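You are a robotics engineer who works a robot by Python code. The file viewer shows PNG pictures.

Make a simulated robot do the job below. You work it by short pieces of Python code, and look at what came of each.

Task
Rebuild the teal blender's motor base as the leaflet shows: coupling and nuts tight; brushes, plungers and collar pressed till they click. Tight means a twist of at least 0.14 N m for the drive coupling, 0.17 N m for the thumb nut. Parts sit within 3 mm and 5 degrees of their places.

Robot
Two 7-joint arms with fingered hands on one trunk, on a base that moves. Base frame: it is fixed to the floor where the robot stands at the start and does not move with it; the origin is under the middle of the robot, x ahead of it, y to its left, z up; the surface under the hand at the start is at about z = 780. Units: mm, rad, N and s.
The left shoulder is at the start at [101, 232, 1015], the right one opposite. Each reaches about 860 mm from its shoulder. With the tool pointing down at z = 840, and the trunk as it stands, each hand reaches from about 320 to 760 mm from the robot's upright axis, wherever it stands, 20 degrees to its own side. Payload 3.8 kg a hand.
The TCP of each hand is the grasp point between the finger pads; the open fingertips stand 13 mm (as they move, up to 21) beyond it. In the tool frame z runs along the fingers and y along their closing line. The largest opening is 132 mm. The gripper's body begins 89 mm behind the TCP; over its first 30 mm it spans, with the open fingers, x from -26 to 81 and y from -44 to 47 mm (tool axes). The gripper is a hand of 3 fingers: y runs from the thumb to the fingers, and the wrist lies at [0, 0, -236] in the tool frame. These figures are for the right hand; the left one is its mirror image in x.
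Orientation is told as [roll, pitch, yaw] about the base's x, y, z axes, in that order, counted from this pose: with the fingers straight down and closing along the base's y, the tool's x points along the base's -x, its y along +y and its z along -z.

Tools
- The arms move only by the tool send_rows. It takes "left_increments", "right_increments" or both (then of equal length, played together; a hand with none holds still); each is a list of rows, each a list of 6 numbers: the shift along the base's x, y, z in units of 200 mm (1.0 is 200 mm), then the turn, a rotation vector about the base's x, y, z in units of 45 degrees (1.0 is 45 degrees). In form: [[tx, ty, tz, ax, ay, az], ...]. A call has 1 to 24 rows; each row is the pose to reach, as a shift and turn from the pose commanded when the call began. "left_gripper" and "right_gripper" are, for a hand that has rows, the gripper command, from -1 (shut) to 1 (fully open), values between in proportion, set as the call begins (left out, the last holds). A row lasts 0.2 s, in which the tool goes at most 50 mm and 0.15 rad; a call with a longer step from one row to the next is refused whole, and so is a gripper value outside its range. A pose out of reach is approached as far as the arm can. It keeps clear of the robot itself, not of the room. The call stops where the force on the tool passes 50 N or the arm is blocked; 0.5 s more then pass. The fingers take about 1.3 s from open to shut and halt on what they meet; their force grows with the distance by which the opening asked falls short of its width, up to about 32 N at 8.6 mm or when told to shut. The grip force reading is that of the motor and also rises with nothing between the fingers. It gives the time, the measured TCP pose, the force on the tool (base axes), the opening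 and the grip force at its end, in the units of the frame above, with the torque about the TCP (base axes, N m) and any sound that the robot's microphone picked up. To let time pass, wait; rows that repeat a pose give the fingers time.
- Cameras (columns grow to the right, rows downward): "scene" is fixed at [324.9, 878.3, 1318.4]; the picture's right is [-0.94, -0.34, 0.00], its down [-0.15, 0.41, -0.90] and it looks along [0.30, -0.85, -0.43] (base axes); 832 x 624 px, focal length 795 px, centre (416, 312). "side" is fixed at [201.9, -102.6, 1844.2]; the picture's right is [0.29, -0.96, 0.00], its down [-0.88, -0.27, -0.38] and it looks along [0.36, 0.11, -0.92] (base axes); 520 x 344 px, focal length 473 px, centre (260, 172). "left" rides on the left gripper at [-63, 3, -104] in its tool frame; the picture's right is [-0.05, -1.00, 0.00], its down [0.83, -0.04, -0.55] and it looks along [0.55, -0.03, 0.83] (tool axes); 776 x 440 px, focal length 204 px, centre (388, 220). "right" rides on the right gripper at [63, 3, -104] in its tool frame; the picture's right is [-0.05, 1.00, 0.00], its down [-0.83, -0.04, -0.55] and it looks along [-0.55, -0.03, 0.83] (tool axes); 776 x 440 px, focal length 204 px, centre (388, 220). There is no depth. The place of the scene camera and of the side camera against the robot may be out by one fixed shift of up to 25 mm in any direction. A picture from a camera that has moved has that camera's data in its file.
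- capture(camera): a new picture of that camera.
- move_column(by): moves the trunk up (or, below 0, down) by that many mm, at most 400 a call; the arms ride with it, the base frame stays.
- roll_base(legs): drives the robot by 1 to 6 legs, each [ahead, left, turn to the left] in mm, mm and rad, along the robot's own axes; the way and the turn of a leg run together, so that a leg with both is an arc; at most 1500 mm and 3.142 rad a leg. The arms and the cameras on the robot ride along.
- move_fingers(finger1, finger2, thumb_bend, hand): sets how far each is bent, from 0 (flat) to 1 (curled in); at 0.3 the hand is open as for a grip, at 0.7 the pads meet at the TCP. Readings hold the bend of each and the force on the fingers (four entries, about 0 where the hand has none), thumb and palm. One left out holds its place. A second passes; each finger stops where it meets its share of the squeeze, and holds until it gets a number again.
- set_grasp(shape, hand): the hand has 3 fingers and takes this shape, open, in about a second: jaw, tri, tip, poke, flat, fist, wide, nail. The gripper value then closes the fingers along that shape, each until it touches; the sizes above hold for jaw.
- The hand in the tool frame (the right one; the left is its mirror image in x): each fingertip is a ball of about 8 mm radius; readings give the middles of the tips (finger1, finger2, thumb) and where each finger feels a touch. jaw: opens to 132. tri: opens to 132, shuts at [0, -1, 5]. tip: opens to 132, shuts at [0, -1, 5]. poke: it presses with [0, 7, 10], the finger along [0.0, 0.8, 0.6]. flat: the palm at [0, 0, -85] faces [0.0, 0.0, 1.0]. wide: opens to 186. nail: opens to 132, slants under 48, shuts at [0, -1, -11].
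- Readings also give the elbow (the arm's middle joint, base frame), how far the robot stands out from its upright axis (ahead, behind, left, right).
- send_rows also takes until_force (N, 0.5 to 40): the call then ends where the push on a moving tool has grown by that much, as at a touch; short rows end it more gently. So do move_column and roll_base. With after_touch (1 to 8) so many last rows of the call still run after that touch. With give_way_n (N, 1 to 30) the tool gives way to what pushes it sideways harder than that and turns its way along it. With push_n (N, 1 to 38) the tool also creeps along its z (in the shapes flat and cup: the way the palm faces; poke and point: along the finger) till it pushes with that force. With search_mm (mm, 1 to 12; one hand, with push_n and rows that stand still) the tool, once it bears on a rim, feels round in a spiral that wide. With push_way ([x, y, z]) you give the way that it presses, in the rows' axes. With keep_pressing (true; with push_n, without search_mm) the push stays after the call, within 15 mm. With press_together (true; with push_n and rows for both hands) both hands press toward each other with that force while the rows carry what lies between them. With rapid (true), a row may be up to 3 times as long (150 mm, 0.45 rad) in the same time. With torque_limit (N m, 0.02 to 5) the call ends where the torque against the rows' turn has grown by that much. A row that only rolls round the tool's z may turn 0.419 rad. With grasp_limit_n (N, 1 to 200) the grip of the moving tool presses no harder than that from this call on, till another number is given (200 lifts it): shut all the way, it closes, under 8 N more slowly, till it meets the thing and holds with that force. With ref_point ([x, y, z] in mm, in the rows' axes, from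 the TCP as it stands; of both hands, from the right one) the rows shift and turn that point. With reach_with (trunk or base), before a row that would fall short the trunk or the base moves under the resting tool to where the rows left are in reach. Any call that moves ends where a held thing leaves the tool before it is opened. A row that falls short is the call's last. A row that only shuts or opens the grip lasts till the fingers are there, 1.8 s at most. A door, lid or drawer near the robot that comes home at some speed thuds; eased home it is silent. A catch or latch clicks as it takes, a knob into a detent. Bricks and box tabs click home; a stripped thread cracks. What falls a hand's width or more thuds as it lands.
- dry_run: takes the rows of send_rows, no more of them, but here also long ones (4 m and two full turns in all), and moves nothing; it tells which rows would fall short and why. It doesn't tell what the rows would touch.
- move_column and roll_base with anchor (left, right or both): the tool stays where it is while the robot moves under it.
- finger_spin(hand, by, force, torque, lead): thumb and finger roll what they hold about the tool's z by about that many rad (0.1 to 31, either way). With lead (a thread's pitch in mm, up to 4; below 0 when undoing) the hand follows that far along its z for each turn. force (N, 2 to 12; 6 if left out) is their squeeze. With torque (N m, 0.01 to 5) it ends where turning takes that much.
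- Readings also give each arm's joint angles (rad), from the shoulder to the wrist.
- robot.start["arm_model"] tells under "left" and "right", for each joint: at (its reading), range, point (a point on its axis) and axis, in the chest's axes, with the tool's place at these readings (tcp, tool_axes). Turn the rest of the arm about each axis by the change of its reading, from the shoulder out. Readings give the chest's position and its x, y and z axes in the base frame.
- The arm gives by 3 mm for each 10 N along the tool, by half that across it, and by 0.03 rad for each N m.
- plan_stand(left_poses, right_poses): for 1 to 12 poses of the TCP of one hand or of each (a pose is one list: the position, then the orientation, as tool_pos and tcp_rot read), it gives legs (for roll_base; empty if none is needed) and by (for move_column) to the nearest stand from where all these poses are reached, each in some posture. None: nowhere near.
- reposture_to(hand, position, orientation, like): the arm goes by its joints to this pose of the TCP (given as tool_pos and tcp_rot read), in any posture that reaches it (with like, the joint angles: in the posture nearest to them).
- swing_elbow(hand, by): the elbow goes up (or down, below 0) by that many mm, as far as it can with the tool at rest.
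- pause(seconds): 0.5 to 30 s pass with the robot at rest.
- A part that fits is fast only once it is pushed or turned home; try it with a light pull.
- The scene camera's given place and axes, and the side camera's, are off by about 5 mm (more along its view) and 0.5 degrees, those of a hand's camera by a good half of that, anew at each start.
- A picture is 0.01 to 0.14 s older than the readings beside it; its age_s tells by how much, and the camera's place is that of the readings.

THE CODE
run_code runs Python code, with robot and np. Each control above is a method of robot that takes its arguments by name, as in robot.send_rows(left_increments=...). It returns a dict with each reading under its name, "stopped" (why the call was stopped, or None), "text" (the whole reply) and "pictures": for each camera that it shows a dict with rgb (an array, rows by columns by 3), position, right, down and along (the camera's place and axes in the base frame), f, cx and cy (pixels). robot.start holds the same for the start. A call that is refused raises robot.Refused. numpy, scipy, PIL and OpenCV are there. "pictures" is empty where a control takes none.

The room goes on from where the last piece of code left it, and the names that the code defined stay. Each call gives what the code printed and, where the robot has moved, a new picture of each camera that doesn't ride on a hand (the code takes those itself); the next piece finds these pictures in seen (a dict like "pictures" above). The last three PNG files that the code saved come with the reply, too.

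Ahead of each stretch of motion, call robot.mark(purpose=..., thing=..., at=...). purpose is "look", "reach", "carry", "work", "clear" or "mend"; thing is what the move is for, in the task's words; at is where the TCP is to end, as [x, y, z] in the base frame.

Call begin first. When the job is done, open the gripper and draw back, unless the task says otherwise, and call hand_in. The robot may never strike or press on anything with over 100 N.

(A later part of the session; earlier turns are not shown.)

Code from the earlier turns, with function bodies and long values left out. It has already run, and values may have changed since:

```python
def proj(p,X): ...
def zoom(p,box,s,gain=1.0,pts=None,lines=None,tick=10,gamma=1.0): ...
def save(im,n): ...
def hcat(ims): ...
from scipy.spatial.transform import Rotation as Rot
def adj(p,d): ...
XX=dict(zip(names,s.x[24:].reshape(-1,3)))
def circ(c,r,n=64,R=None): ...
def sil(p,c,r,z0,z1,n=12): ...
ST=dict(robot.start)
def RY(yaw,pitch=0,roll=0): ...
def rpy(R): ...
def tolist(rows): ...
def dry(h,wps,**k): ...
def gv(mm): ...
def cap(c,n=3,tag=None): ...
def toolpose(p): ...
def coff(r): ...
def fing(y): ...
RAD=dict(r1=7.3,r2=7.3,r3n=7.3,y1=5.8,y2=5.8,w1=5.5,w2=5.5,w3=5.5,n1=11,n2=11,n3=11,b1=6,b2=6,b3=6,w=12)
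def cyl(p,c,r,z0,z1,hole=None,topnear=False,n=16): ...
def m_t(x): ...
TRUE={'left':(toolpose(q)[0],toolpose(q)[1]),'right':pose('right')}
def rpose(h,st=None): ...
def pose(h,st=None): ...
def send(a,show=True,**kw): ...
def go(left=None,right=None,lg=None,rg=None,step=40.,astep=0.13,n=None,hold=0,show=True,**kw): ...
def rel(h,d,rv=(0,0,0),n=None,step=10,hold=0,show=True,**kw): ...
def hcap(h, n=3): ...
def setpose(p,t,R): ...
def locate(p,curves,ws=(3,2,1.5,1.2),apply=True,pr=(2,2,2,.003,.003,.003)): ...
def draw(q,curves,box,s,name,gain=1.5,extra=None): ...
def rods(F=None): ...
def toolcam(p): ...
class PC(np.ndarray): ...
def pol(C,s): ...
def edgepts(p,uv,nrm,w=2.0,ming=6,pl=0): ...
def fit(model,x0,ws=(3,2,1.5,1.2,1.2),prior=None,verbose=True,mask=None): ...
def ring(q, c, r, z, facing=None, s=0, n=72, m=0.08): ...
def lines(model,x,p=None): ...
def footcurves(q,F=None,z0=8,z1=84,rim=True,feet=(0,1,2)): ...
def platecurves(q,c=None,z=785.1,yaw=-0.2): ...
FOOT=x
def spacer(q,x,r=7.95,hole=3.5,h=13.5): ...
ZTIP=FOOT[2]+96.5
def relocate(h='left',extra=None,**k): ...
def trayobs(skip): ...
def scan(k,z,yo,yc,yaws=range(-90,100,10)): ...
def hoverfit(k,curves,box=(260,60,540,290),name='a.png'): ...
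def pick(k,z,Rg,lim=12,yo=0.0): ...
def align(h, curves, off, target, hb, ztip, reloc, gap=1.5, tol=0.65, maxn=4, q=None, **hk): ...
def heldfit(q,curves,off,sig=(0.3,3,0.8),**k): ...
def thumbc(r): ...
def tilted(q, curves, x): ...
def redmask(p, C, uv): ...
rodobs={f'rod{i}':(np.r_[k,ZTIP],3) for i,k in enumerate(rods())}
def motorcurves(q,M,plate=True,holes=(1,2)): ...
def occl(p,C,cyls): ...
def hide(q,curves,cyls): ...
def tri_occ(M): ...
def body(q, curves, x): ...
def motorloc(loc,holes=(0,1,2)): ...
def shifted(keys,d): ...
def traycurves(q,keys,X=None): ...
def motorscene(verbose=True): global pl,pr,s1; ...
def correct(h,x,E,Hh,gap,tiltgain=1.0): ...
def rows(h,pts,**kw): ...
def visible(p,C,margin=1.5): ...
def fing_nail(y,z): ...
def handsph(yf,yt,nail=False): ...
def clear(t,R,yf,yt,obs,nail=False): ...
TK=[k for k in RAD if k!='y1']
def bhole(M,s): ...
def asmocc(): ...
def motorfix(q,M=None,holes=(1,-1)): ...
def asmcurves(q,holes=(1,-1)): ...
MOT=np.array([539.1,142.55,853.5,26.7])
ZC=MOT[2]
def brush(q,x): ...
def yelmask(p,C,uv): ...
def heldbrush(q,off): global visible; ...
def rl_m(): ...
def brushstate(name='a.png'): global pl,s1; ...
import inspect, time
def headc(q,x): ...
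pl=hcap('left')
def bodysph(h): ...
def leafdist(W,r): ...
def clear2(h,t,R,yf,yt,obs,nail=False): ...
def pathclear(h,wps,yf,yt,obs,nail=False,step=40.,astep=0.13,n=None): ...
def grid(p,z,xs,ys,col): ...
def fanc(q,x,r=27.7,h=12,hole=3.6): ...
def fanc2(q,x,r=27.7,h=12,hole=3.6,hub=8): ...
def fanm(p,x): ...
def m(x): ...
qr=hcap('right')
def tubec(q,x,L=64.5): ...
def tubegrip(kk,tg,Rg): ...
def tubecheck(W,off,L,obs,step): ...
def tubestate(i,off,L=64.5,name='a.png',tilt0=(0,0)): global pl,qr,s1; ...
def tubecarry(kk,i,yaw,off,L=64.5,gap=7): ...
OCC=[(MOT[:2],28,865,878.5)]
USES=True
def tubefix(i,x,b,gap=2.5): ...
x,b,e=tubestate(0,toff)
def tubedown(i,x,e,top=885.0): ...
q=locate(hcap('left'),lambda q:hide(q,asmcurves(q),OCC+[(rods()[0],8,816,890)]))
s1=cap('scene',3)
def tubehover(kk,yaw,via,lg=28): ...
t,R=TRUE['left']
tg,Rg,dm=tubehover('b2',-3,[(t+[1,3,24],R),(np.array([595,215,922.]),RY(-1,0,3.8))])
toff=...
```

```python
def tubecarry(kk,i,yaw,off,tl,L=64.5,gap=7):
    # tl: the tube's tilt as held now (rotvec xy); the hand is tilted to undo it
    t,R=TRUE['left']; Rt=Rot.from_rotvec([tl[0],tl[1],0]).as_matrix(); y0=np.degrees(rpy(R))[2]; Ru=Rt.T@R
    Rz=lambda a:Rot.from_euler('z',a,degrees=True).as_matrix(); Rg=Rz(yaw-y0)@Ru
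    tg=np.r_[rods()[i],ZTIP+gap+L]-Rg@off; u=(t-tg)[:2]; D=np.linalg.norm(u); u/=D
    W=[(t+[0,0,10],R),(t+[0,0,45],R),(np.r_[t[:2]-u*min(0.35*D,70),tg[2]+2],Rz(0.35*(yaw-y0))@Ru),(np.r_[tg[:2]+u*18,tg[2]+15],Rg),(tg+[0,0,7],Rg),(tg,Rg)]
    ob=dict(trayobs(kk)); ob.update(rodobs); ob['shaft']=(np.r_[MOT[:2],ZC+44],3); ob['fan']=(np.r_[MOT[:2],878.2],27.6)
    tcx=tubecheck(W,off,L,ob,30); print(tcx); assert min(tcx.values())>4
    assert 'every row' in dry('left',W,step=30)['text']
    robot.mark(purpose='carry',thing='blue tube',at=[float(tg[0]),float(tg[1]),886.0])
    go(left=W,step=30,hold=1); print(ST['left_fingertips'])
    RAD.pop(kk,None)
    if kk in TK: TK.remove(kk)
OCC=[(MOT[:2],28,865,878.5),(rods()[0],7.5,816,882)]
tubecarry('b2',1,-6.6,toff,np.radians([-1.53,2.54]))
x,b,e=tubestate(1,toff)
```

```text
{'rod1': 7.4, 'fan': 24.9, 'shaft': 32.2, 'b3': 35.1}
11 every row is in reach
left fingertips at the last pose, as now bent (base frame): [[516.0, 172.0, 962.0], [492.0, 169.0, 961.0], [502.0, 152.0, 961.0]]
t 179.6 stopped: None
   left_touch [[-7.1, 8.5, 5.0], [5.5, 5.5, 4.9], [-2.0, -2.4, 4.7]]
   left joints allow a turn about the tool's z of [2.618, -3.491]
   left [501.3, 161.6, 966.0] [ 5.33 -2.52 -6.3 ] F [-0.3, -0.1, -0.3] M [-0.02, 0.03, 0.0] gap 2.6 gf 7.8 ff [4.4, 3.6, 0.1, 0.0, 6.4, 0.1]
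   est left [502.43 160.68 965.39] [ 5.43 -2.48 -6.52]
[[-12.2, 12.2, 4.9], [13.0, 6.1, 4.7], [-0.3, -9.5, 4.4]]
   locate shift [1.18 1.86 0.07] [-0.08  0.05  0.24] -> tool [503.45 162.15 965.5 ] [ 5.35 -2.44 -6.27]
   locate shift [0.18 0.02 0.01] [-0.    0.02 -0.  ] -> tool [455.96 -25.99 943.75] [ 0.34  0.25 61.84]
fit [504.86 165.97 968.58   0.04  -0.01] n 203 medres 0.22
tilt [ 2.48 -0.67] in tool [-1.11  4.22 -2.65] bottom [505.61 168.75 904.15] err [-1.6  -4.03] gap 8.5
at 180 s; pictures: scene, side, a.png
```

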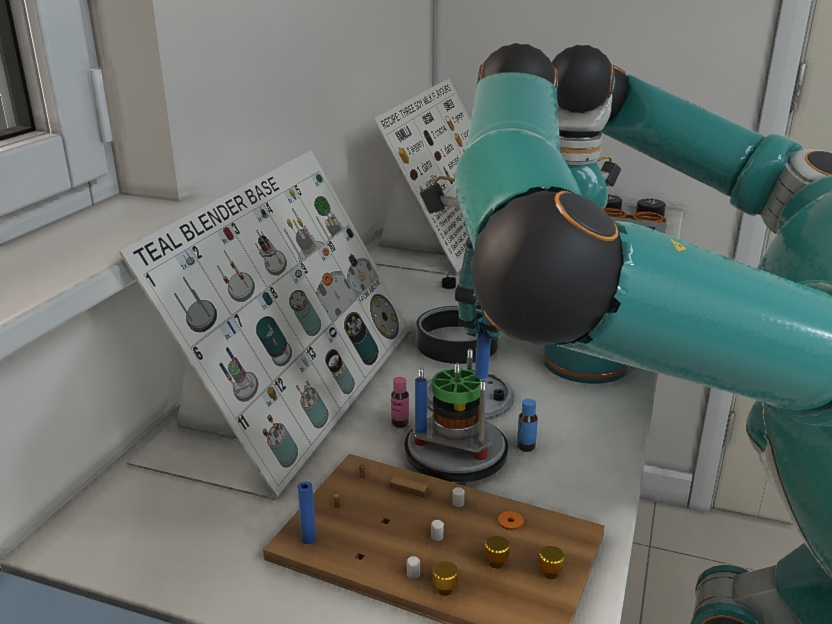

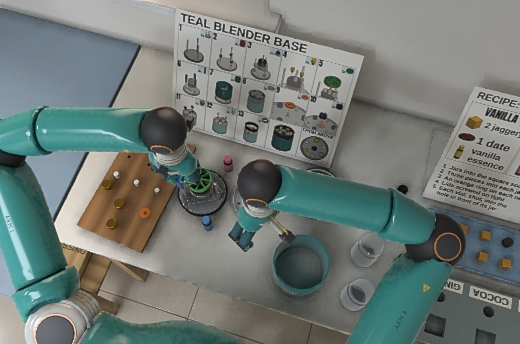

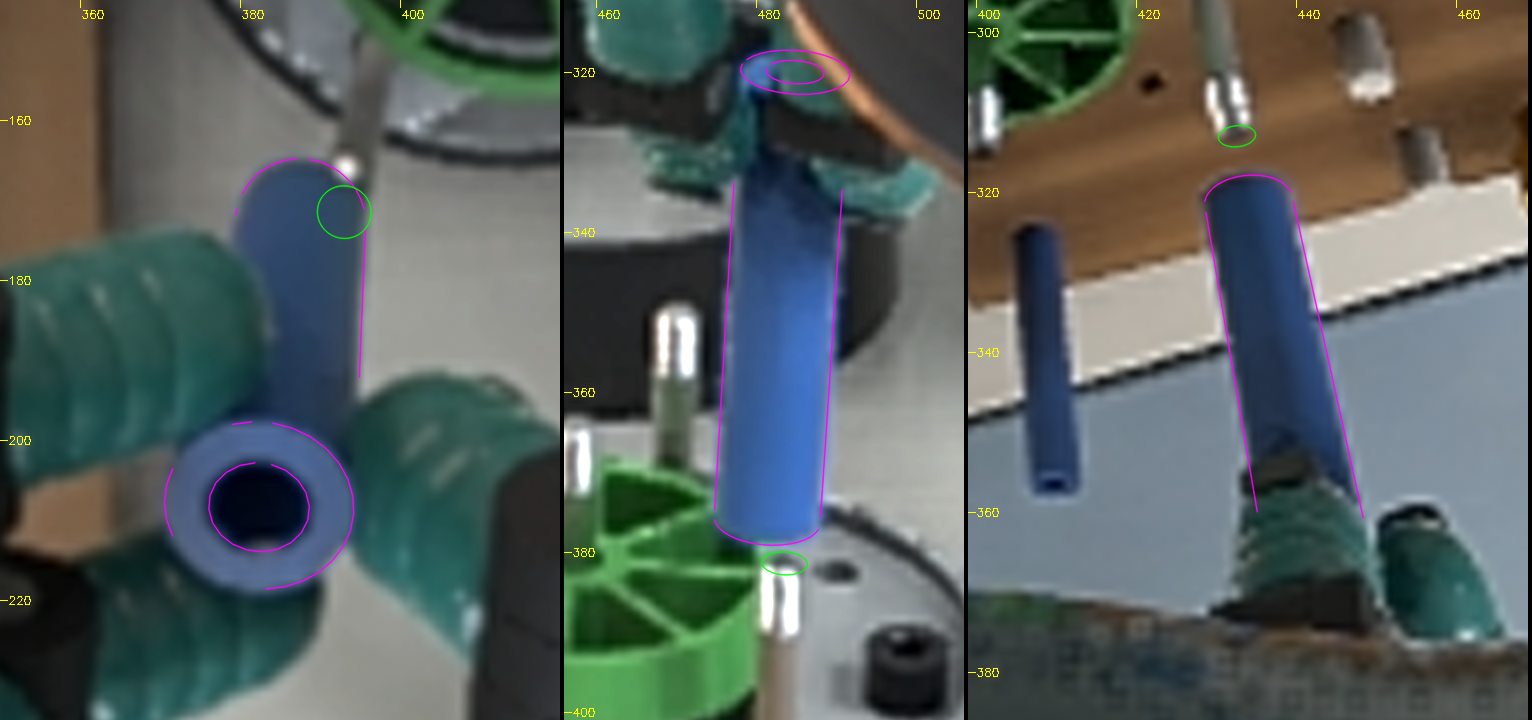

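```python
def refoot(z0,occ,z1=84):
    global FOOT
    def m(y):
        F=np.array([y[0],y[1],FOOT[2],y[2]]); a=adj(pl,y[3:9]); c=adj(qr,y[9:15]); o=[]
        for p in (a,c,s1):
            o+=[(p,C) for C in hide(p,footcurves(p,F,z0=z0,z1=z1,feet=()),asmocc()+occ)]
        for p in (a,c): o+=[(p,C) for C in hide(p,traycurves(p,TK)+platecurves(p),asmocc()+occ)]
        return o
    y=fit(m,np.r_[FOOT[:2],FOOT[3],np.zeros(12)],ws=(1.5,1.2,1.2),prior=(2,2,2)+(1,1,1,.003,.003,.003)*2)
    F=np.array([y[0],y[1],FOOT[2],y[2]]); print(F,rods(F)-rods()); return F
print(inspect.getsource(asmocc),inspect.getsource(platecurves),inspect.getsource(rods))
F=refoot([83,25,25],OCC+[(x[:2],8,x[2]-65,x[2])],86)
u=proj(s1,np.r_[FOOT[:2],850]); v=proj(qr,np.r_[FOOT[:2],850])
save(hcat([draw(s1,footcurves(s1,F,z0=[83,25,25],z1=96),(u[0]-55,u[1]-60,u[0]+55,u[1]+80),7,None,1.5),draw(qr,footcurves(qr,F,z0=[83,25,25],z1=96),(v[0]-50,v[1]-65,v[0]+50,v[1]+50),8.5,None,1.0)]),'a.png')
```

```text
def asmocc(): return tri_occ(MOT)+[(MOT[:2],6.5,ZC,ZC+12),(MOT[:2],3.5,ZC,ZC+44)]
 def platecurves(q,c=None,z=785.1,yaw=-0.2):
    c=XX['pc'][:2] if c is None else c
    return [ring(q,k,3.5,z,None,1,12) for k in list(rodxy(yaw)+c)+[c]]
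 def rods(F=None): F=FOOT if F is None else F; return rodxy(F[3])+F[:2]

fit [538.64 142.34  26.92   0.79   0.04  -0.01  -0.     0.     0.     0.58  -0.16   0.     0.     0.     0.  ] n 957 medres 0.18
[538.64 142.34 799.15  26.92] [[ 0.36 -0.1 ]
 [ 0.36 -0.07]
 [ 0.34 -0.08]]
at 180 s; pictures: a.png
```

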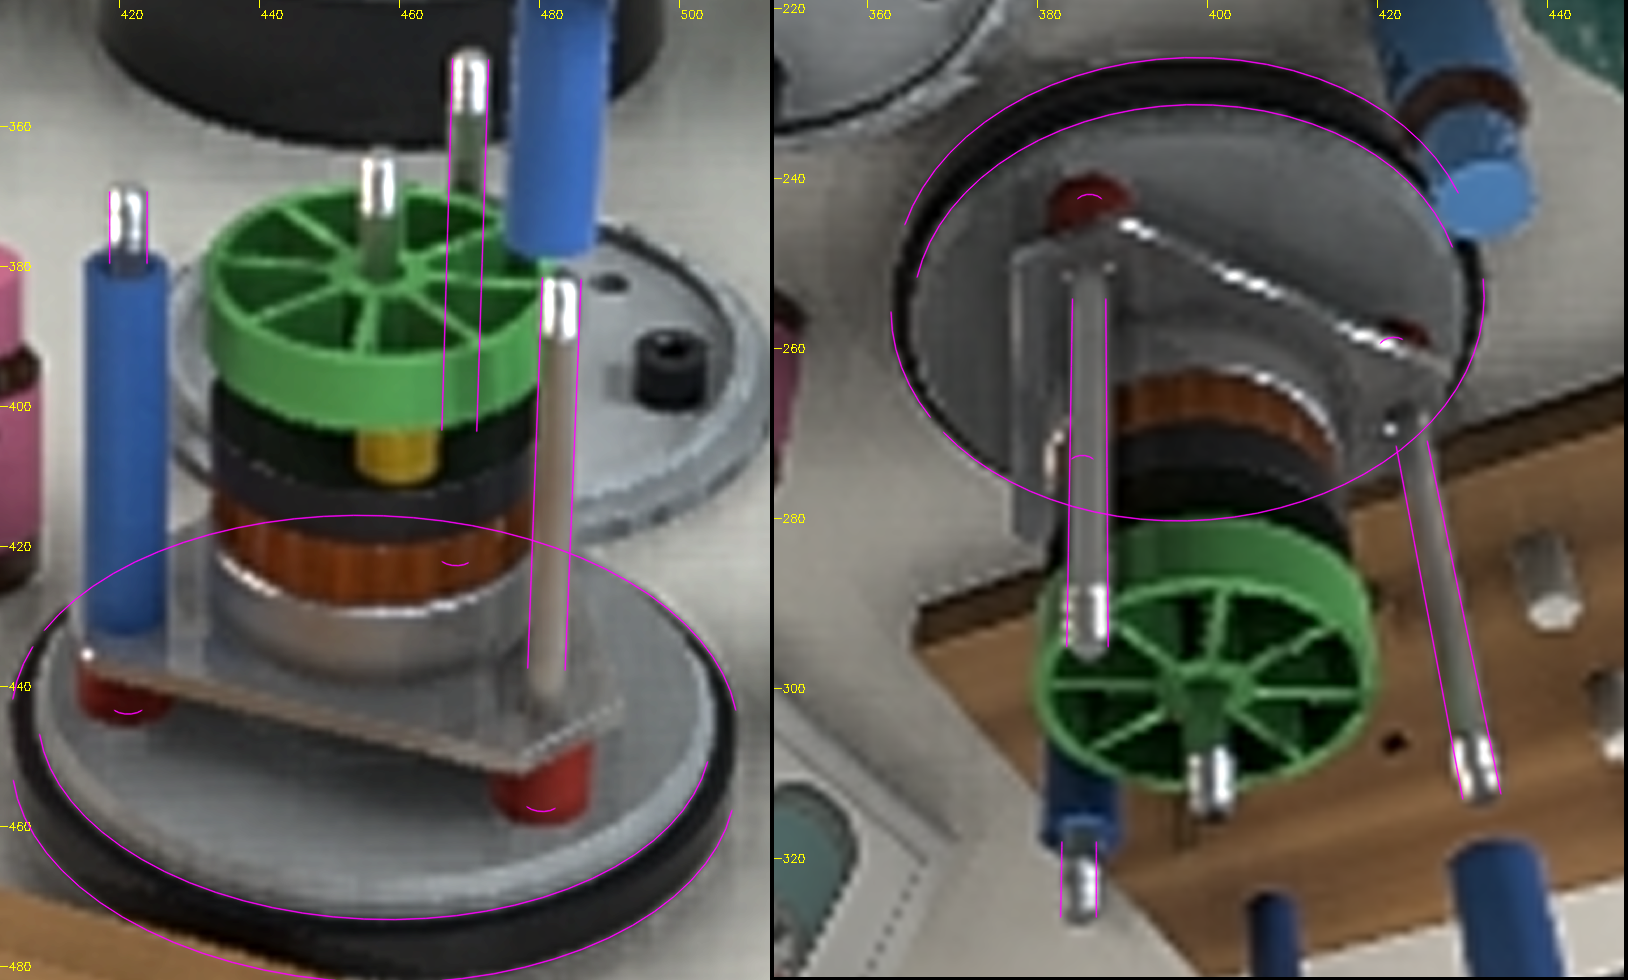

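```python
FOOT=F.copy(); FOOT[0]+=0.1
rodobs={f'rod{i}':(np.r_[kk,ZTIP],3) for i,kk in enumerate(rods())}
toff=np.array([-1.11,4.22,-2.3])
x,b,e=tubestate(1,toff,tilt0=x[3:])
toff=tubefix(1,x,b)
x,b,e=tubestate(1,toff)
```

```text
locate shift [ 0.5  -0.09  0.  ] [0.01 0.06 0.06] -> tool [503.84 162.03 965.57] [ 5.35 -2.38 -6.22]
   locate shift [ 0.84 -0.29  0.1 ] [0.01 0.05 0.08] -> tool [456.64 -26.23 943.83] [ 0.39  0.27 61.91]
fit [505.17 165.84 968.53   0.04  -0.01] n 204 medres 0.19
tilt [ 2.48 -0.55] in tool [-1.04  4.2  -2.54] bottom [505.79 168.64 904.09] err [-1.32 -3.98] gap 8.4
t 180.5 stopped: None
   left_touch [[-7.0, 9.2, 5.2], [5.8, 5.0, 4.3], [-0.6, -2.6, 5.0]]
   left joints allow a turn about the tool's z of [2.618, -3.491]
   left [502.1, 161.0, 960.1] [ 2.92 -2.23 -6.19] F [0.1, 0.5, -0.3] M [-0.01, -0.01, 0.01] gap 2.6 gf 7.8 ff [4.4, 3.6, 0.0, 0.0, 6.4, 0.0]
   est left [503.09 160.72 959.88] [ 2.82 -2.11 -6.12]
   locate shift [-0.19  0.53 -0.05] [ 0.01  0.01 -0.01] -> tool [502.88 161.29 959.84] [ 2.84 -2.1  -6.13]
   locate shift [ 0.02 -0.06 -0.09] [ 0.01  0.02 -0.  ] -> tool [456.65 -26.29 943.73] [ 0.4   0.27 61.91]
fit [504.22 165.23 962.51   0.    -0.  ] n 204 medres 0.17
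tilt [ 0.02 -0.  ] in tool [-1.    4.2  -2.42] bottom [504.22 165.26 898.01] err [ 0.25 -0.6 ] gap 2.4
at 181 s; pictures: scene, side, a.png
```

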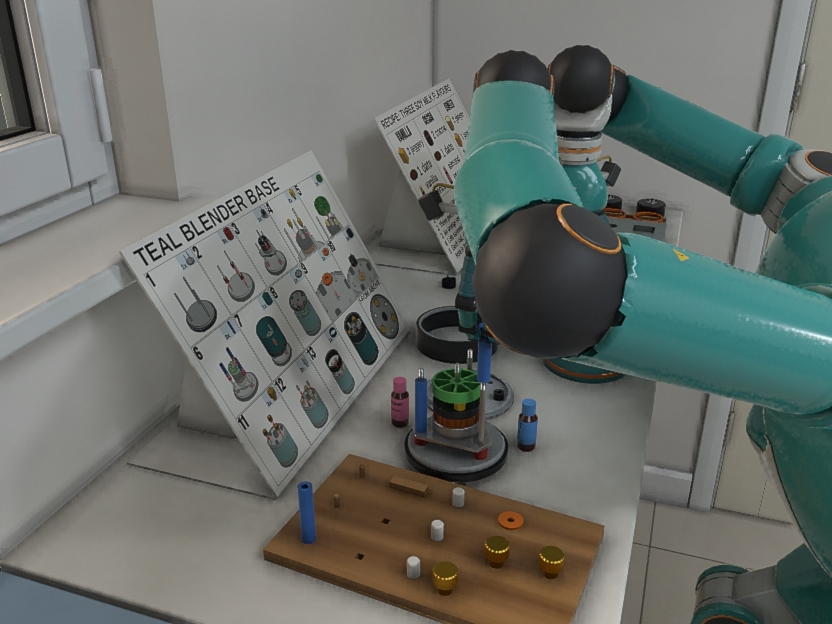

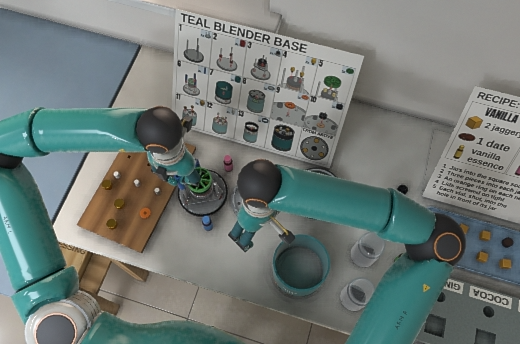

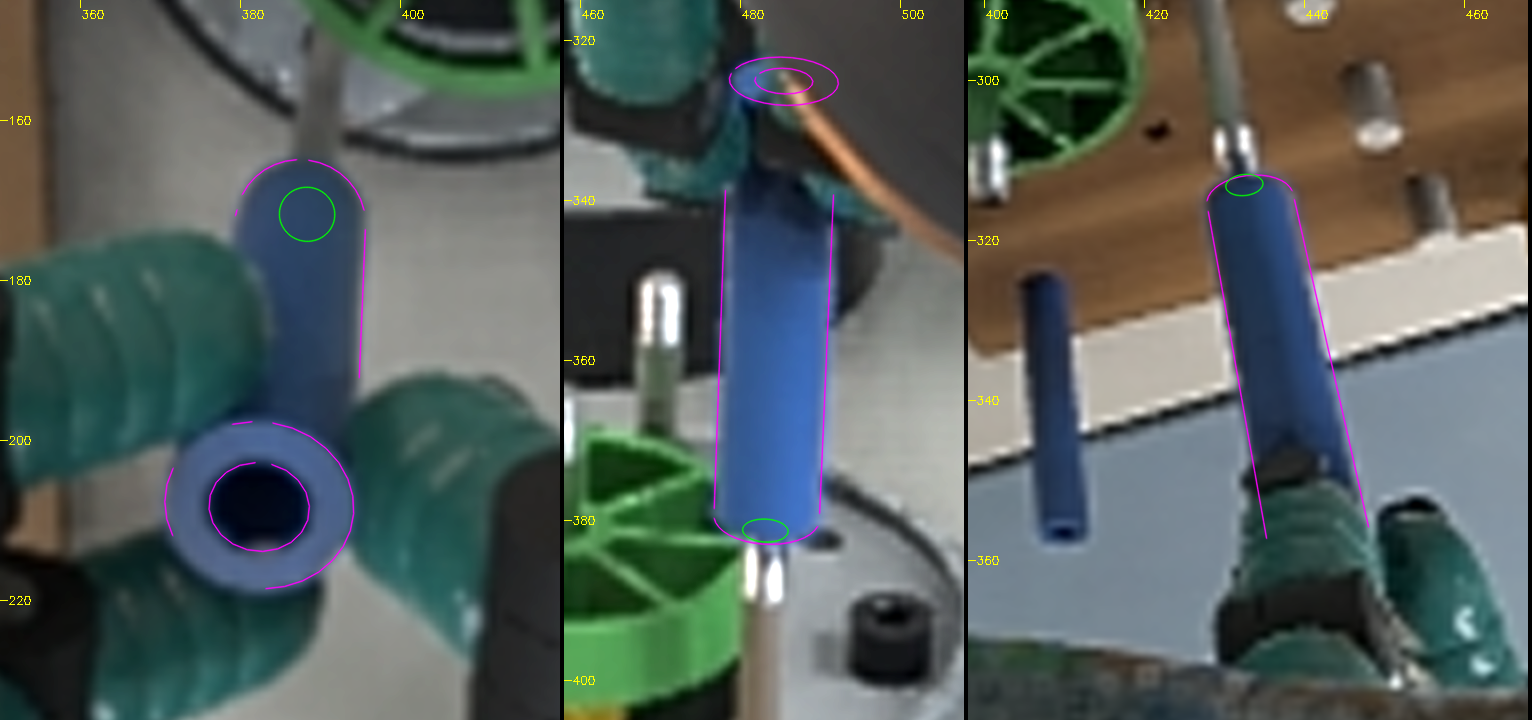

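```python
r=tubedown(1,x,e,885.5)
t,R=TRUE['left']; print('tube top',t+R@toff)
if (t+R@toff)[2]<889:
    robot.mark(purpose='clear',thing='blue tube',at=[float(t[0]),float(t[1]),920.0])
    r=send({'left_increments':tolist([list(np.array(p)/200)+[0,0,0] for p in [[0,0,-0.5],[0,0,4],[0,0,18]]]),'left_gripper':gv(22)})
    t,R=TRUE['left']
    tg,Rg,dm=tubehover('b3',-55,[(t+[1,3,24],R),(np.array([545,235,925.]),RY(-25,0,3.8))])
```

```text
t 184.5 stopped: None
   left_touch [[-6.6, 8.3, 5.3], [6.2, 4.2, 4.3], [-2.3, -1.7, 3.9]]
   left joints allow a turn about the tool's z of [2.793, -3.316]
   left [501.4, 159.1, 881.0] [ 2.92 -2.29 -6.19] F [0.3, 0.6, -0.4] M [-0.03, 0.03, 0.02] gap 3.3 gf 8.3 ff [3.8, 3.6, 0.0, 0.1, 5.1, 0.0]
   est left [502.92 160.51 882.6 ] [ 2.85 -2.12 -6.13]
tube top [504.28 164.46 885.38]
t 186.3 stopped: None
   left joints allow a turn about the tool's z of [2.793, -3.316]
   left [500.6, 159.0, 901.0] [ 2.92 -2.29 -6.19] F [-0.2, 0.0, 0.4] M [0.0, 0.02, 0.02] gap 22.2 gf 0.1 ff [0.0, 0.0, 0.0, 0.1, 0.1, 0.0]
   est left [502.85 160.46 900.61] [ 2.85 -2.13 -6.14]
(10, {'rod1': (11.0, array([503., 161., 904.])), 'shaft': (26.8, array([508., 170., 918.])), 'rod2': (36.9, array([503., 161., 904.])), 'rod0': (50.6, array([503., 161., 904.]))})
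10 every row is in reach
left fingertips at the last pose, as now bent (base frame): [[648.0, 340.0, 853.0], [634.0, 359.0, 853.0], [609.0, 327.0, 851.0]]
t 188.8 stopped: None
   left joints allow a turn about the tool's z of [1.047, -4.887]
   left [626.1, 339.0, 875.1] [  3.5   -0.29 -55.29] F [-0.6, 0.5, -0.6] M [0.01, 0.01, 0.0] gap 28.6 gf 0.1 ff [0.1, 0.0, 0.0, 0.0, 0.0, 0.0]
   est left [626.11 339.71 875.4 ] [  3.68  -0.11 -55.12]
   locate shift [-0.86 -1.52  1.13] [ 0.03 -0.36 -0.24] -> tool [626.14 338.37 876.36] [  3.98  -0.3  -55.36]
fit [627.88 342.46] n 75 medres 0.11
   moved by [-0.35  0.07]
at 189 s; pictures: scene, side, a.png
```

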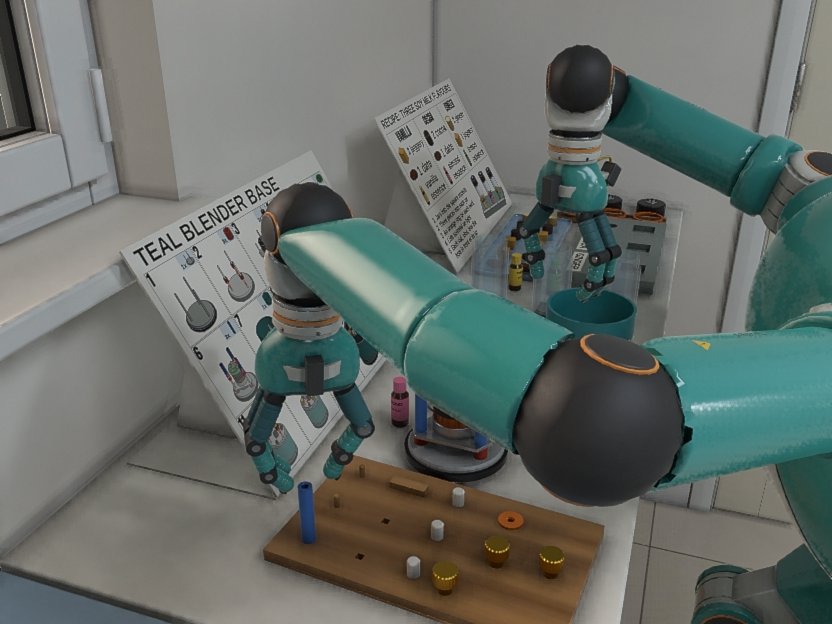

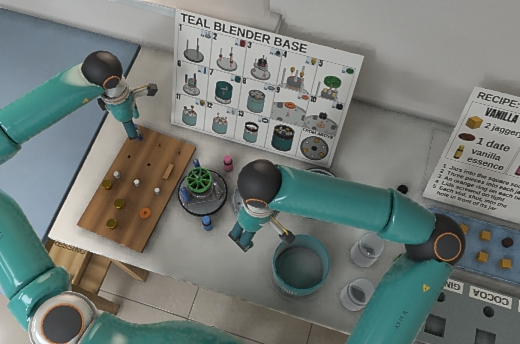

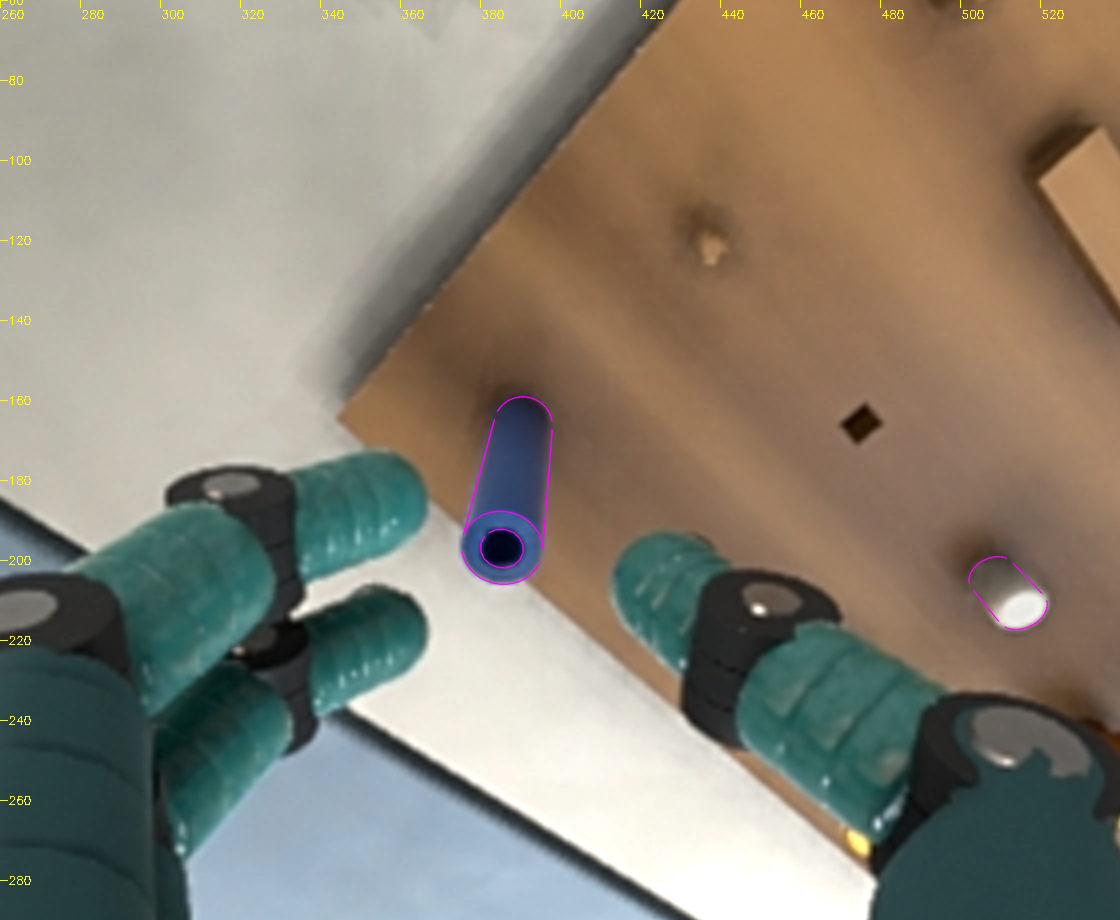

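```python
toff=tubegrip('b3',tg,Rg)
def housc(q,x,ro=59.75,ri=56,h=88):
    c=x[:2];z=x[2]
    return [ring(q,c,ro,z,None,0,90),ring(q,c,ri,z,None,0,90),ring(q,c,ro,z-h,True,0,90)]+sil(q,c,ro,z-h+8,z-2,14)
s1=cap('scene',5); s2=cap('side',5); qr=locate(hcap('right'),lambda q:hide(q,asmcurves(q),OCC+[(rods()[1],7.5,816,882)]),pr=(1,1,1,.002,.002,.002))
y=fit(lambda y:[(p,C) for p in (s1,s2,qr) for C in housc(p,y[:3],y[3],y[4],y[2]-781)],[429,-127,868.5,59.75,56],ws=(3,2,1.5,1.2),prior=(5,5,3,1,1))
HOU=y.copy(); hc=lambda p:housc(p,y[:3],y[3],y[4],y[2]-781)
save(hcat([draw(s1,hc(s1),(535,275,650,395),6,None,1.5),draw(s2,hc(s2),(262,225,340,305),9,None,1.3),draw(qr,hc(qr),(230,0,450,130),2.5,None,1.0)]),'b.png')
```

```text
t 189.8 stopped: None
   left joints allow a turn about the tool's z of [1.047, -4.887]
   left [625.4, 341.4, 856.0] [  3.78   0.23 -54.6 ] F [-0.6, 0.3, 0.5] M [0.04, 0.03, 0.06] gap 28.6 gf 0.1 ff [0.0, 0.1, 0.1, 0.0, 0.1, 0.0]
   est left [625.75 340.29 856.58] [  3.8    0.01 -54.99]
t 191.5 stopped: None
   left_mean force [-0.09, -0.01, 0.28]
   left_touch [[-6.3, 4.8, 5.6], [6.1, 6.3, 4.0], [-0.6, -4.7, 3.7]]
   right_mean force [-0.03, -0.02, -0.28]
   left joints allow a turn about the tool's z of [1.047, -4.887]
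   left [625.5, 341.3, 856.3] [  3.78   0.23 -54.6 ] F [-0.2, 0.3, 0.2] M [-0.03, -0.03, -0.01] gap 5.0 gf 8.1 ff [3.9, 2.8, 0.0, 0.1, 5.7, 0.0]
   tips [[-11.5, 8.2, 5.6], [12.4, 7.0, 4.6], [0.0, -10.3, 3.4]] [0.7, 0.7, 0.68]
   locate shift [-0.41 -0.86 -0.04] [ 0.51 -0.17  0.11] -> tool [625.57 340.31 856.91] [  4.23   0.33 -54.87]
fit [626.76 342.59 857.59  -0.    -0.02] n 69 medres 0.12
tilt [-0.1  -1.11] in tool [ 1.18  2.34 -0.49]
   locate shift [ 0.16 -0.03  0.21] [-0.01  0.06 -0.01] -> tool [456.72 -26.36 943.89] [ 0.45  0.31 61.9 ]
fit [ 429.15 -126.63  867.83   59.85   56.31] n 493 medres 0.22
at 192 s; pictures: scene, side, a.png, b.png
```

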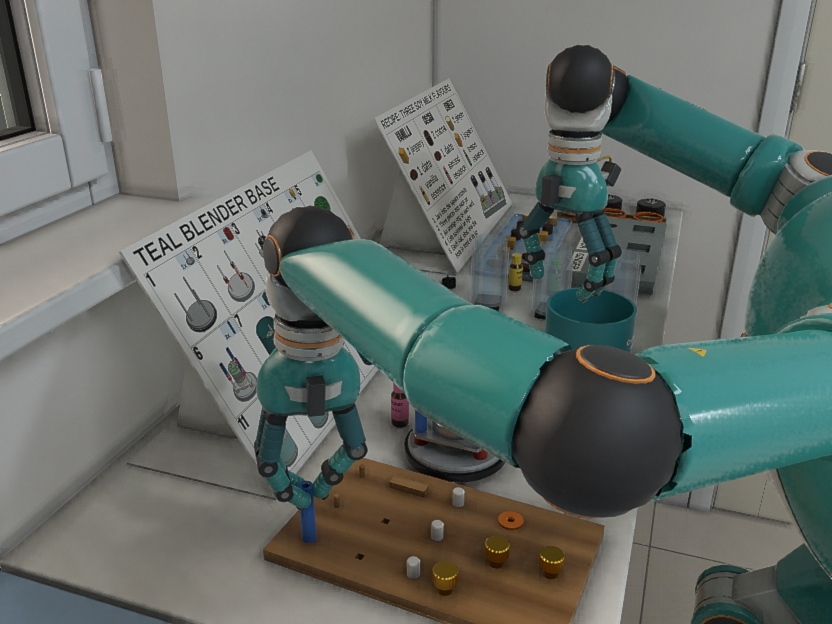

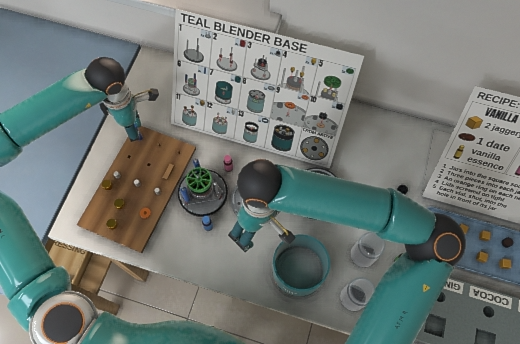

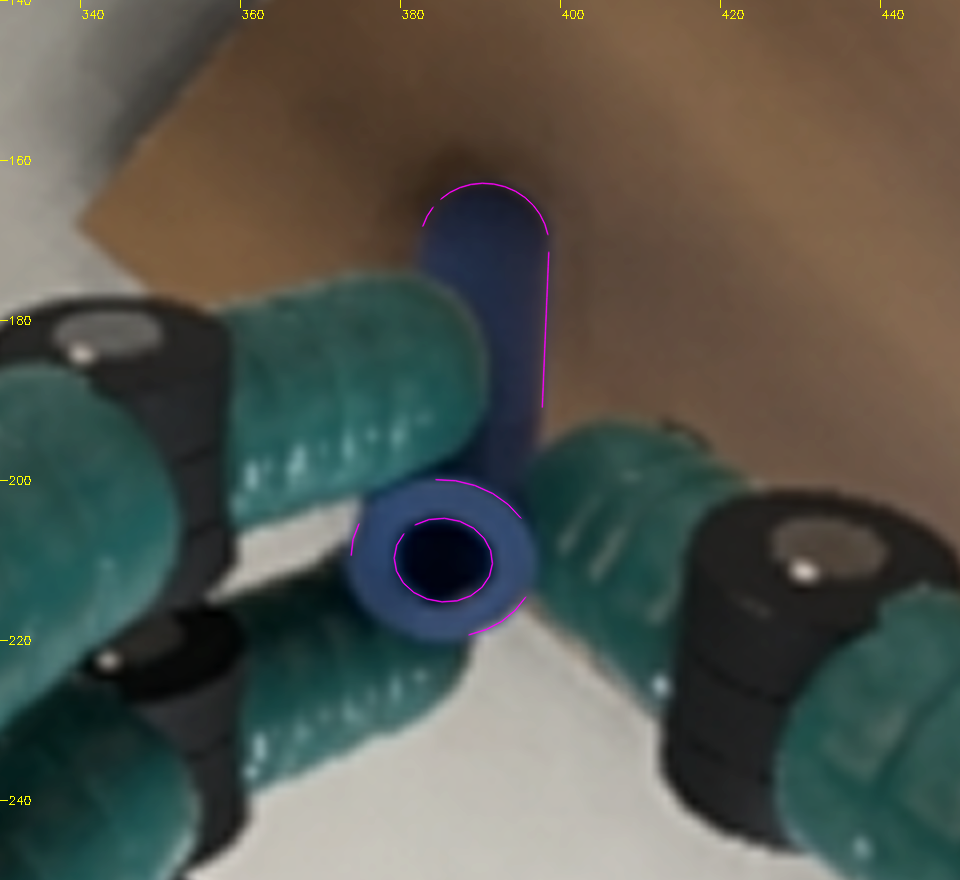

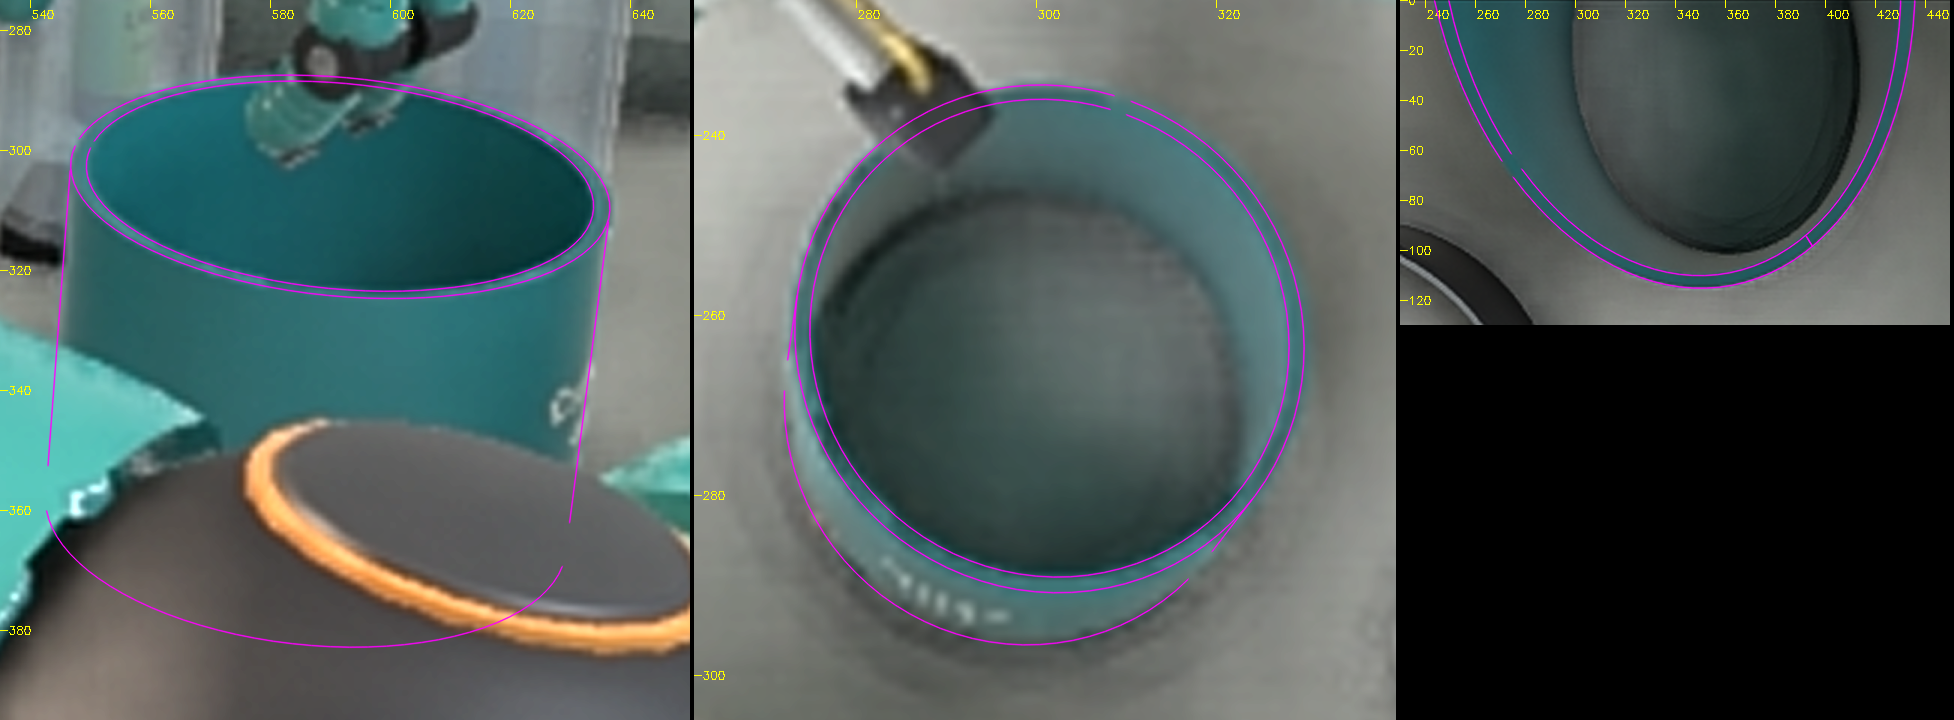

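```python
kk='b3'; i=2; yaw=-119.6; off=toff; L=64.5; gap=7
t,R=TRUE['left']; y0=np.degrees(rpy(R))[2]; Ru=R
Rz=lambda a:Rot.from_euler('z',a,degrees=True).as_matrix(); Rg=Rz(yaw-y0)@Ru
tg=np.r_[rods()[i],ZTIP+gap+L]-Rg@off; u=(t-tg)[:2]; D=np.linalg.norm(u); u/=D
W=[(t+[0,0,10],R),(t+[0,0,45],R),(np.r_[t[:2]-u*70,tg[2]-8],Rz(0.3*(yaw-y0))@Ru),(np.r_[tg[:2]+u*110,tg[2]+12],Rz(0.7*(yaw-y0))@Ru),(np.r_[tg[:2]+u*18,tg[2]+15],Rg),(tg+[0,0,7],Rg),(tg,Rg)]
ob=dict(trayobs(kk)); ob.update(rodobs); ob['shaft']=(np.r_[MOT[:2],ZC+44],3); ob['fan']=(np.r_[MOT[:2],878.2],27.6)
tcx=tubecheck(W,off,L,ob,32); print(tcx); assert min(tcx.values())>4
assert 'every row' in dry('left',W,step=32)['text']
Rr=RY(62); WR=[(np.r_[HOU[:2]+[6,25],925],Rr),(np.r_[HOU[:2],900],Rr)]
assert 'every row' in dry('right',WR+[(np.r_[HOU[:2],862],Rr)])['text']
robot.mark(purpose='carry',thing='blue tube',at=[float(tg[0]),float(tg[1]),886.0])
go(left=W,right=WR,rg=132,step=32,hold=1,grasp_limit_n=8); print(ST['left_fingertips'])
RAD.pop(kk,None); TK.remove(kk)
OCC=[(MOT[:2],28,865,878.5),(rods()[0],7.5,816,882),(rods()[1],7.5,816,882)]
def tubestate2(i,off,L=64.5,name='a.png',tilt0=(0,0)):
    global pl,s1
    t,R=TRUE['left']; x0=np.r_[t+R@off,tilt0]
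    oc=lambda x:[(x[:2],8,x[2]-L,x[2])]
    pl=locate(hcap('left'),lambda q:hide(q,asmcurves(q),oc(x0)+OCC)); t,R=toolpose(pl); x0=np.r_[t+R@off,tilt0]
    s1=cap('scene',5); tc=lambda q,z:tubec(q,z,L)
    m=lambda x:[(pl,C) for C in tilted(pl,tc,x)]+([(s1,C) for C in tilted(s1,tc,x)[2:]] if USES else [])
    x=fit(m,x0,ws=(3,2.5,2,1.5,1.2,1.2),prior=(2,2,0.25,.04,.04)); ax=Rot.from_rotvec([x[3],x[4],0]).as_matrix()[:,2]; b=x[:3]-L*ax; e=rods()[i]-b[:2]
    print('tilt',np.degrees(x[3:]),'in tool',R.T@(x[:3]-t),'bottom',b,'err',e,'gap %.1f'%(b[2]-ZTIP))
    rd=lambda q:[(proj(q,circ(np.r_[rods()[i],ZTIP],3)),(0,255,0))]
    u=proj(s1,b)
    save(hcat([draw(pl,tilted(pl,tc,x),(350,135,420,235),8,None,1.2,extra=rd(pl)),draw(s1,tilted(s1,tc,x),(u[0]-35,u[1]-65,u[0]+35,u[1]+35),8,None,1.6,extra=rd(s1))]),name)
    return x,b,e
x,b,e=tubestate2(2,toff)
```

```text
{'rod2': 7.3, 'shaft': 17.1, 'rod0': 19.6, 'fan': 24.7}
13 every row is in reach
left fingertips at the last pose, as now bent (base frame): [[535.0, 87.0, 961.0], [546.0, 109.0, 961.0], [524.0, 107.0, 962.0]]
6 every row is in reach
right fingertips at the last pose, as now bent (base frame): [[389.0, -119.0, 857.0], [400.0, -98.0, 857.0], [464.0, -146.0, 859.0]]
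t 194.7 stopped: None
   left_touch [[-6.6, 4.7, 4.8], [5.7, 5.0, 3.7], [-1.3, -3.7, 4.1]]
   left joints allow a turn about the tool's z of [0.698, -5.411]
   right joints allow a turn about the tool's z of [4.189, -2.094]
   left [533.3, 101.8, 963.7] [   3.67    0.34 -119.58] F [0.5, 0.3, -0.4] M [0.0, -0.03, 0.0] gap 4.9 gf 7.8 ff [4.4, 3.3, 0.0, 0.0, 5.8, 0.0]
   right [429.3, -128.3, 900.6] [-0.11 -0.46 61.82] F [0.6, 0.3, 0.1] M [-0.02, -0.02, 0.02] gap 130.4 gf 0.0 ff [0.0, 0.0, 0.0, 0.1, 0.0, 0.0]
   est left [533.7  101.68 965.37] [   4.01    0.33 -119.59]
   est right [ 429.17 -126.95  900.11] [-0.02 -0.09 61.97]
[[-11.5, 8.2, 5.6], [12.0, 6.4, 4.2], [0.0, -10.3, 3.4]]
   locate shift [ 0.76  0.01 -0.74] [0.07 0.21 0.11] -> tool [533.97 101.88 964.57] [   3.79    0.29 -119.48]
fit [536.13 100.47 967.26   0.01   0.  ] n 107 medres 0.15
tilt [0.79 0.07] in tool [-0.15  2.75 -2.51] bottom [536.05 101.36 902.76] err [0.49 0.14] gap 7.1
at 195 s; pictures: scene, side, a.png
```

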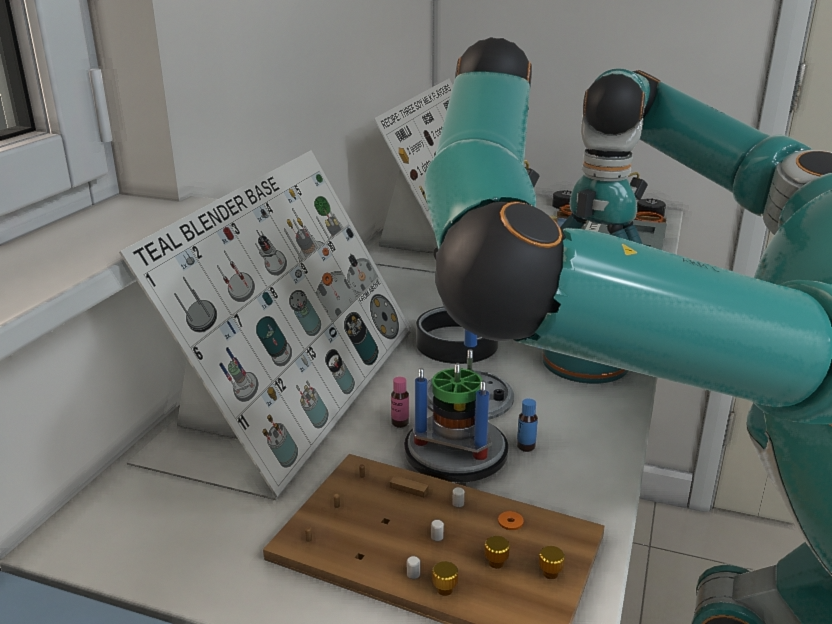

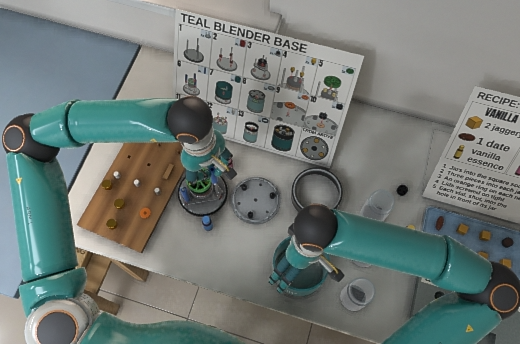

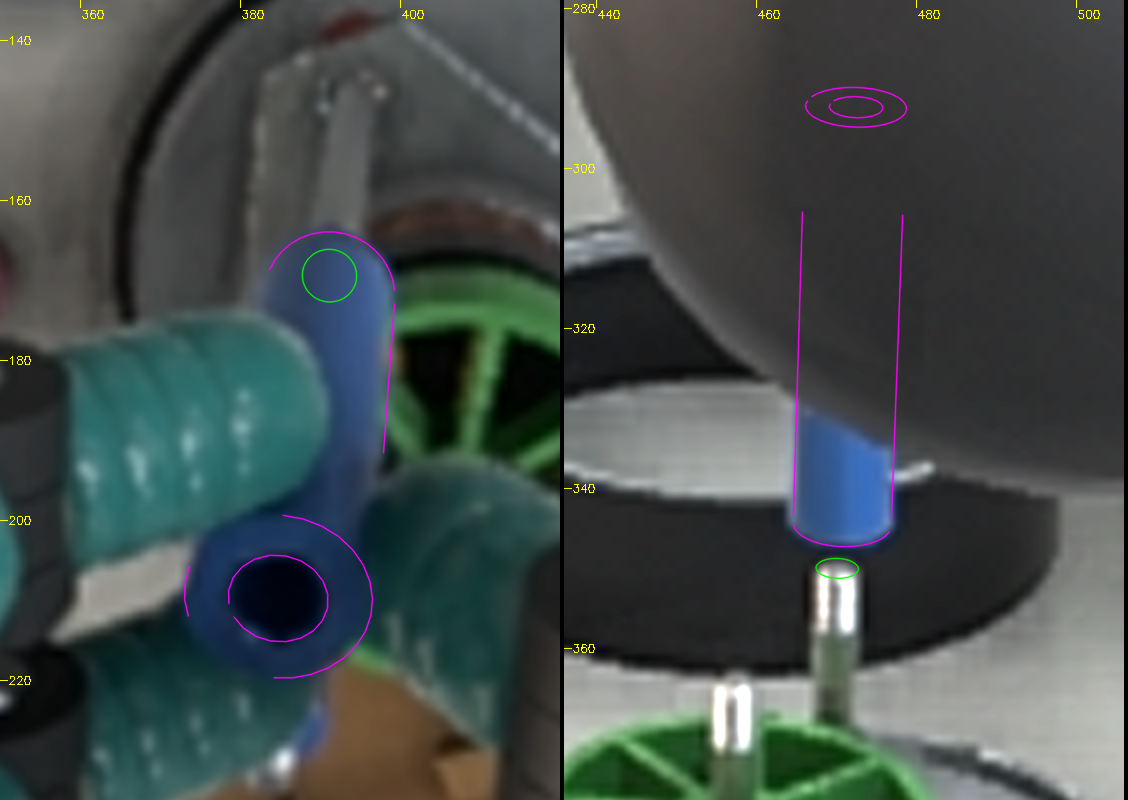

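```python
toff=np.array([-0.15,2.75,-2.3])
r=rows('left',[[e[0],e[1],-2.5],[e[0],e[1],-4.7]])
x,b,e=tubestate2(2,toff,tilt0=x[3:])
if np.linalg.norm(e)<1.3 and b[2]>ZTIP+0.5:
    r=tubedown(2,x,e,885.5)
    t,R=TRUE['left']; print('tube top',t+R@toff)
```

```text
t 195.4 stopped: None
   left_touch [[-6.4, 4.8, 5.4], [6.4, 4.9, 3.6], [-0.8, -4.2, 4.3]]
   left joints allow a turn about the tool's z of [0.698, -5.411]
   left [532.9, 101.8, 960.2] [   3.67    0.23 -119.58] F [-0.4, -0.1, -0.1] M [-0.02, 0.02, 0.01] gap 4.9 gf 8.2 ff [4.4, 3.3, 0.0, 0.0, 5.9, 0.0]
   est left [534.45 102.01 959.87] [   3.79    0.29 -119.48]
   locate shift [0.13 0.23 1.05] [-0.11  0.09  0.06] -> tool [534.37 102.07 960.78] [   3.77    0.15 -119.42]
fit [536.47 100.62 963.55   0.01   0.  ] n 105 medres 0.19
tilt [0.73 0.1 ] in tool [-0.22  2.72 -2.59] bottom [536.36 101.45 899.05] err [0.19 0.05] gap 3.4
t 199.5 stopped: None
   left_touch [[-6.2, 5.1, 4.1], [7.5, 5.6, 4.8], [-0.8, -3.7, 4.5]]
   left joints allow a turn about the tool's z of [0.698, -5.411]
   left [535.6, 102.1, 882.3] [   3.67    0.23 -119.58] F [-0.4, -1.4, 1.5] M [0.01, -0.01, 0.01] gap 6.0 gf 6.3 ff [4.0, 3.4, 0.0, 0.1, 4.4, 0.0]
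   est left [534.59 102.83 882.67] [   3.76    0.16 -119.44]
tube top [536.78 101.42 885.15]
at 199 s; pictures: scene, side, a.png
```

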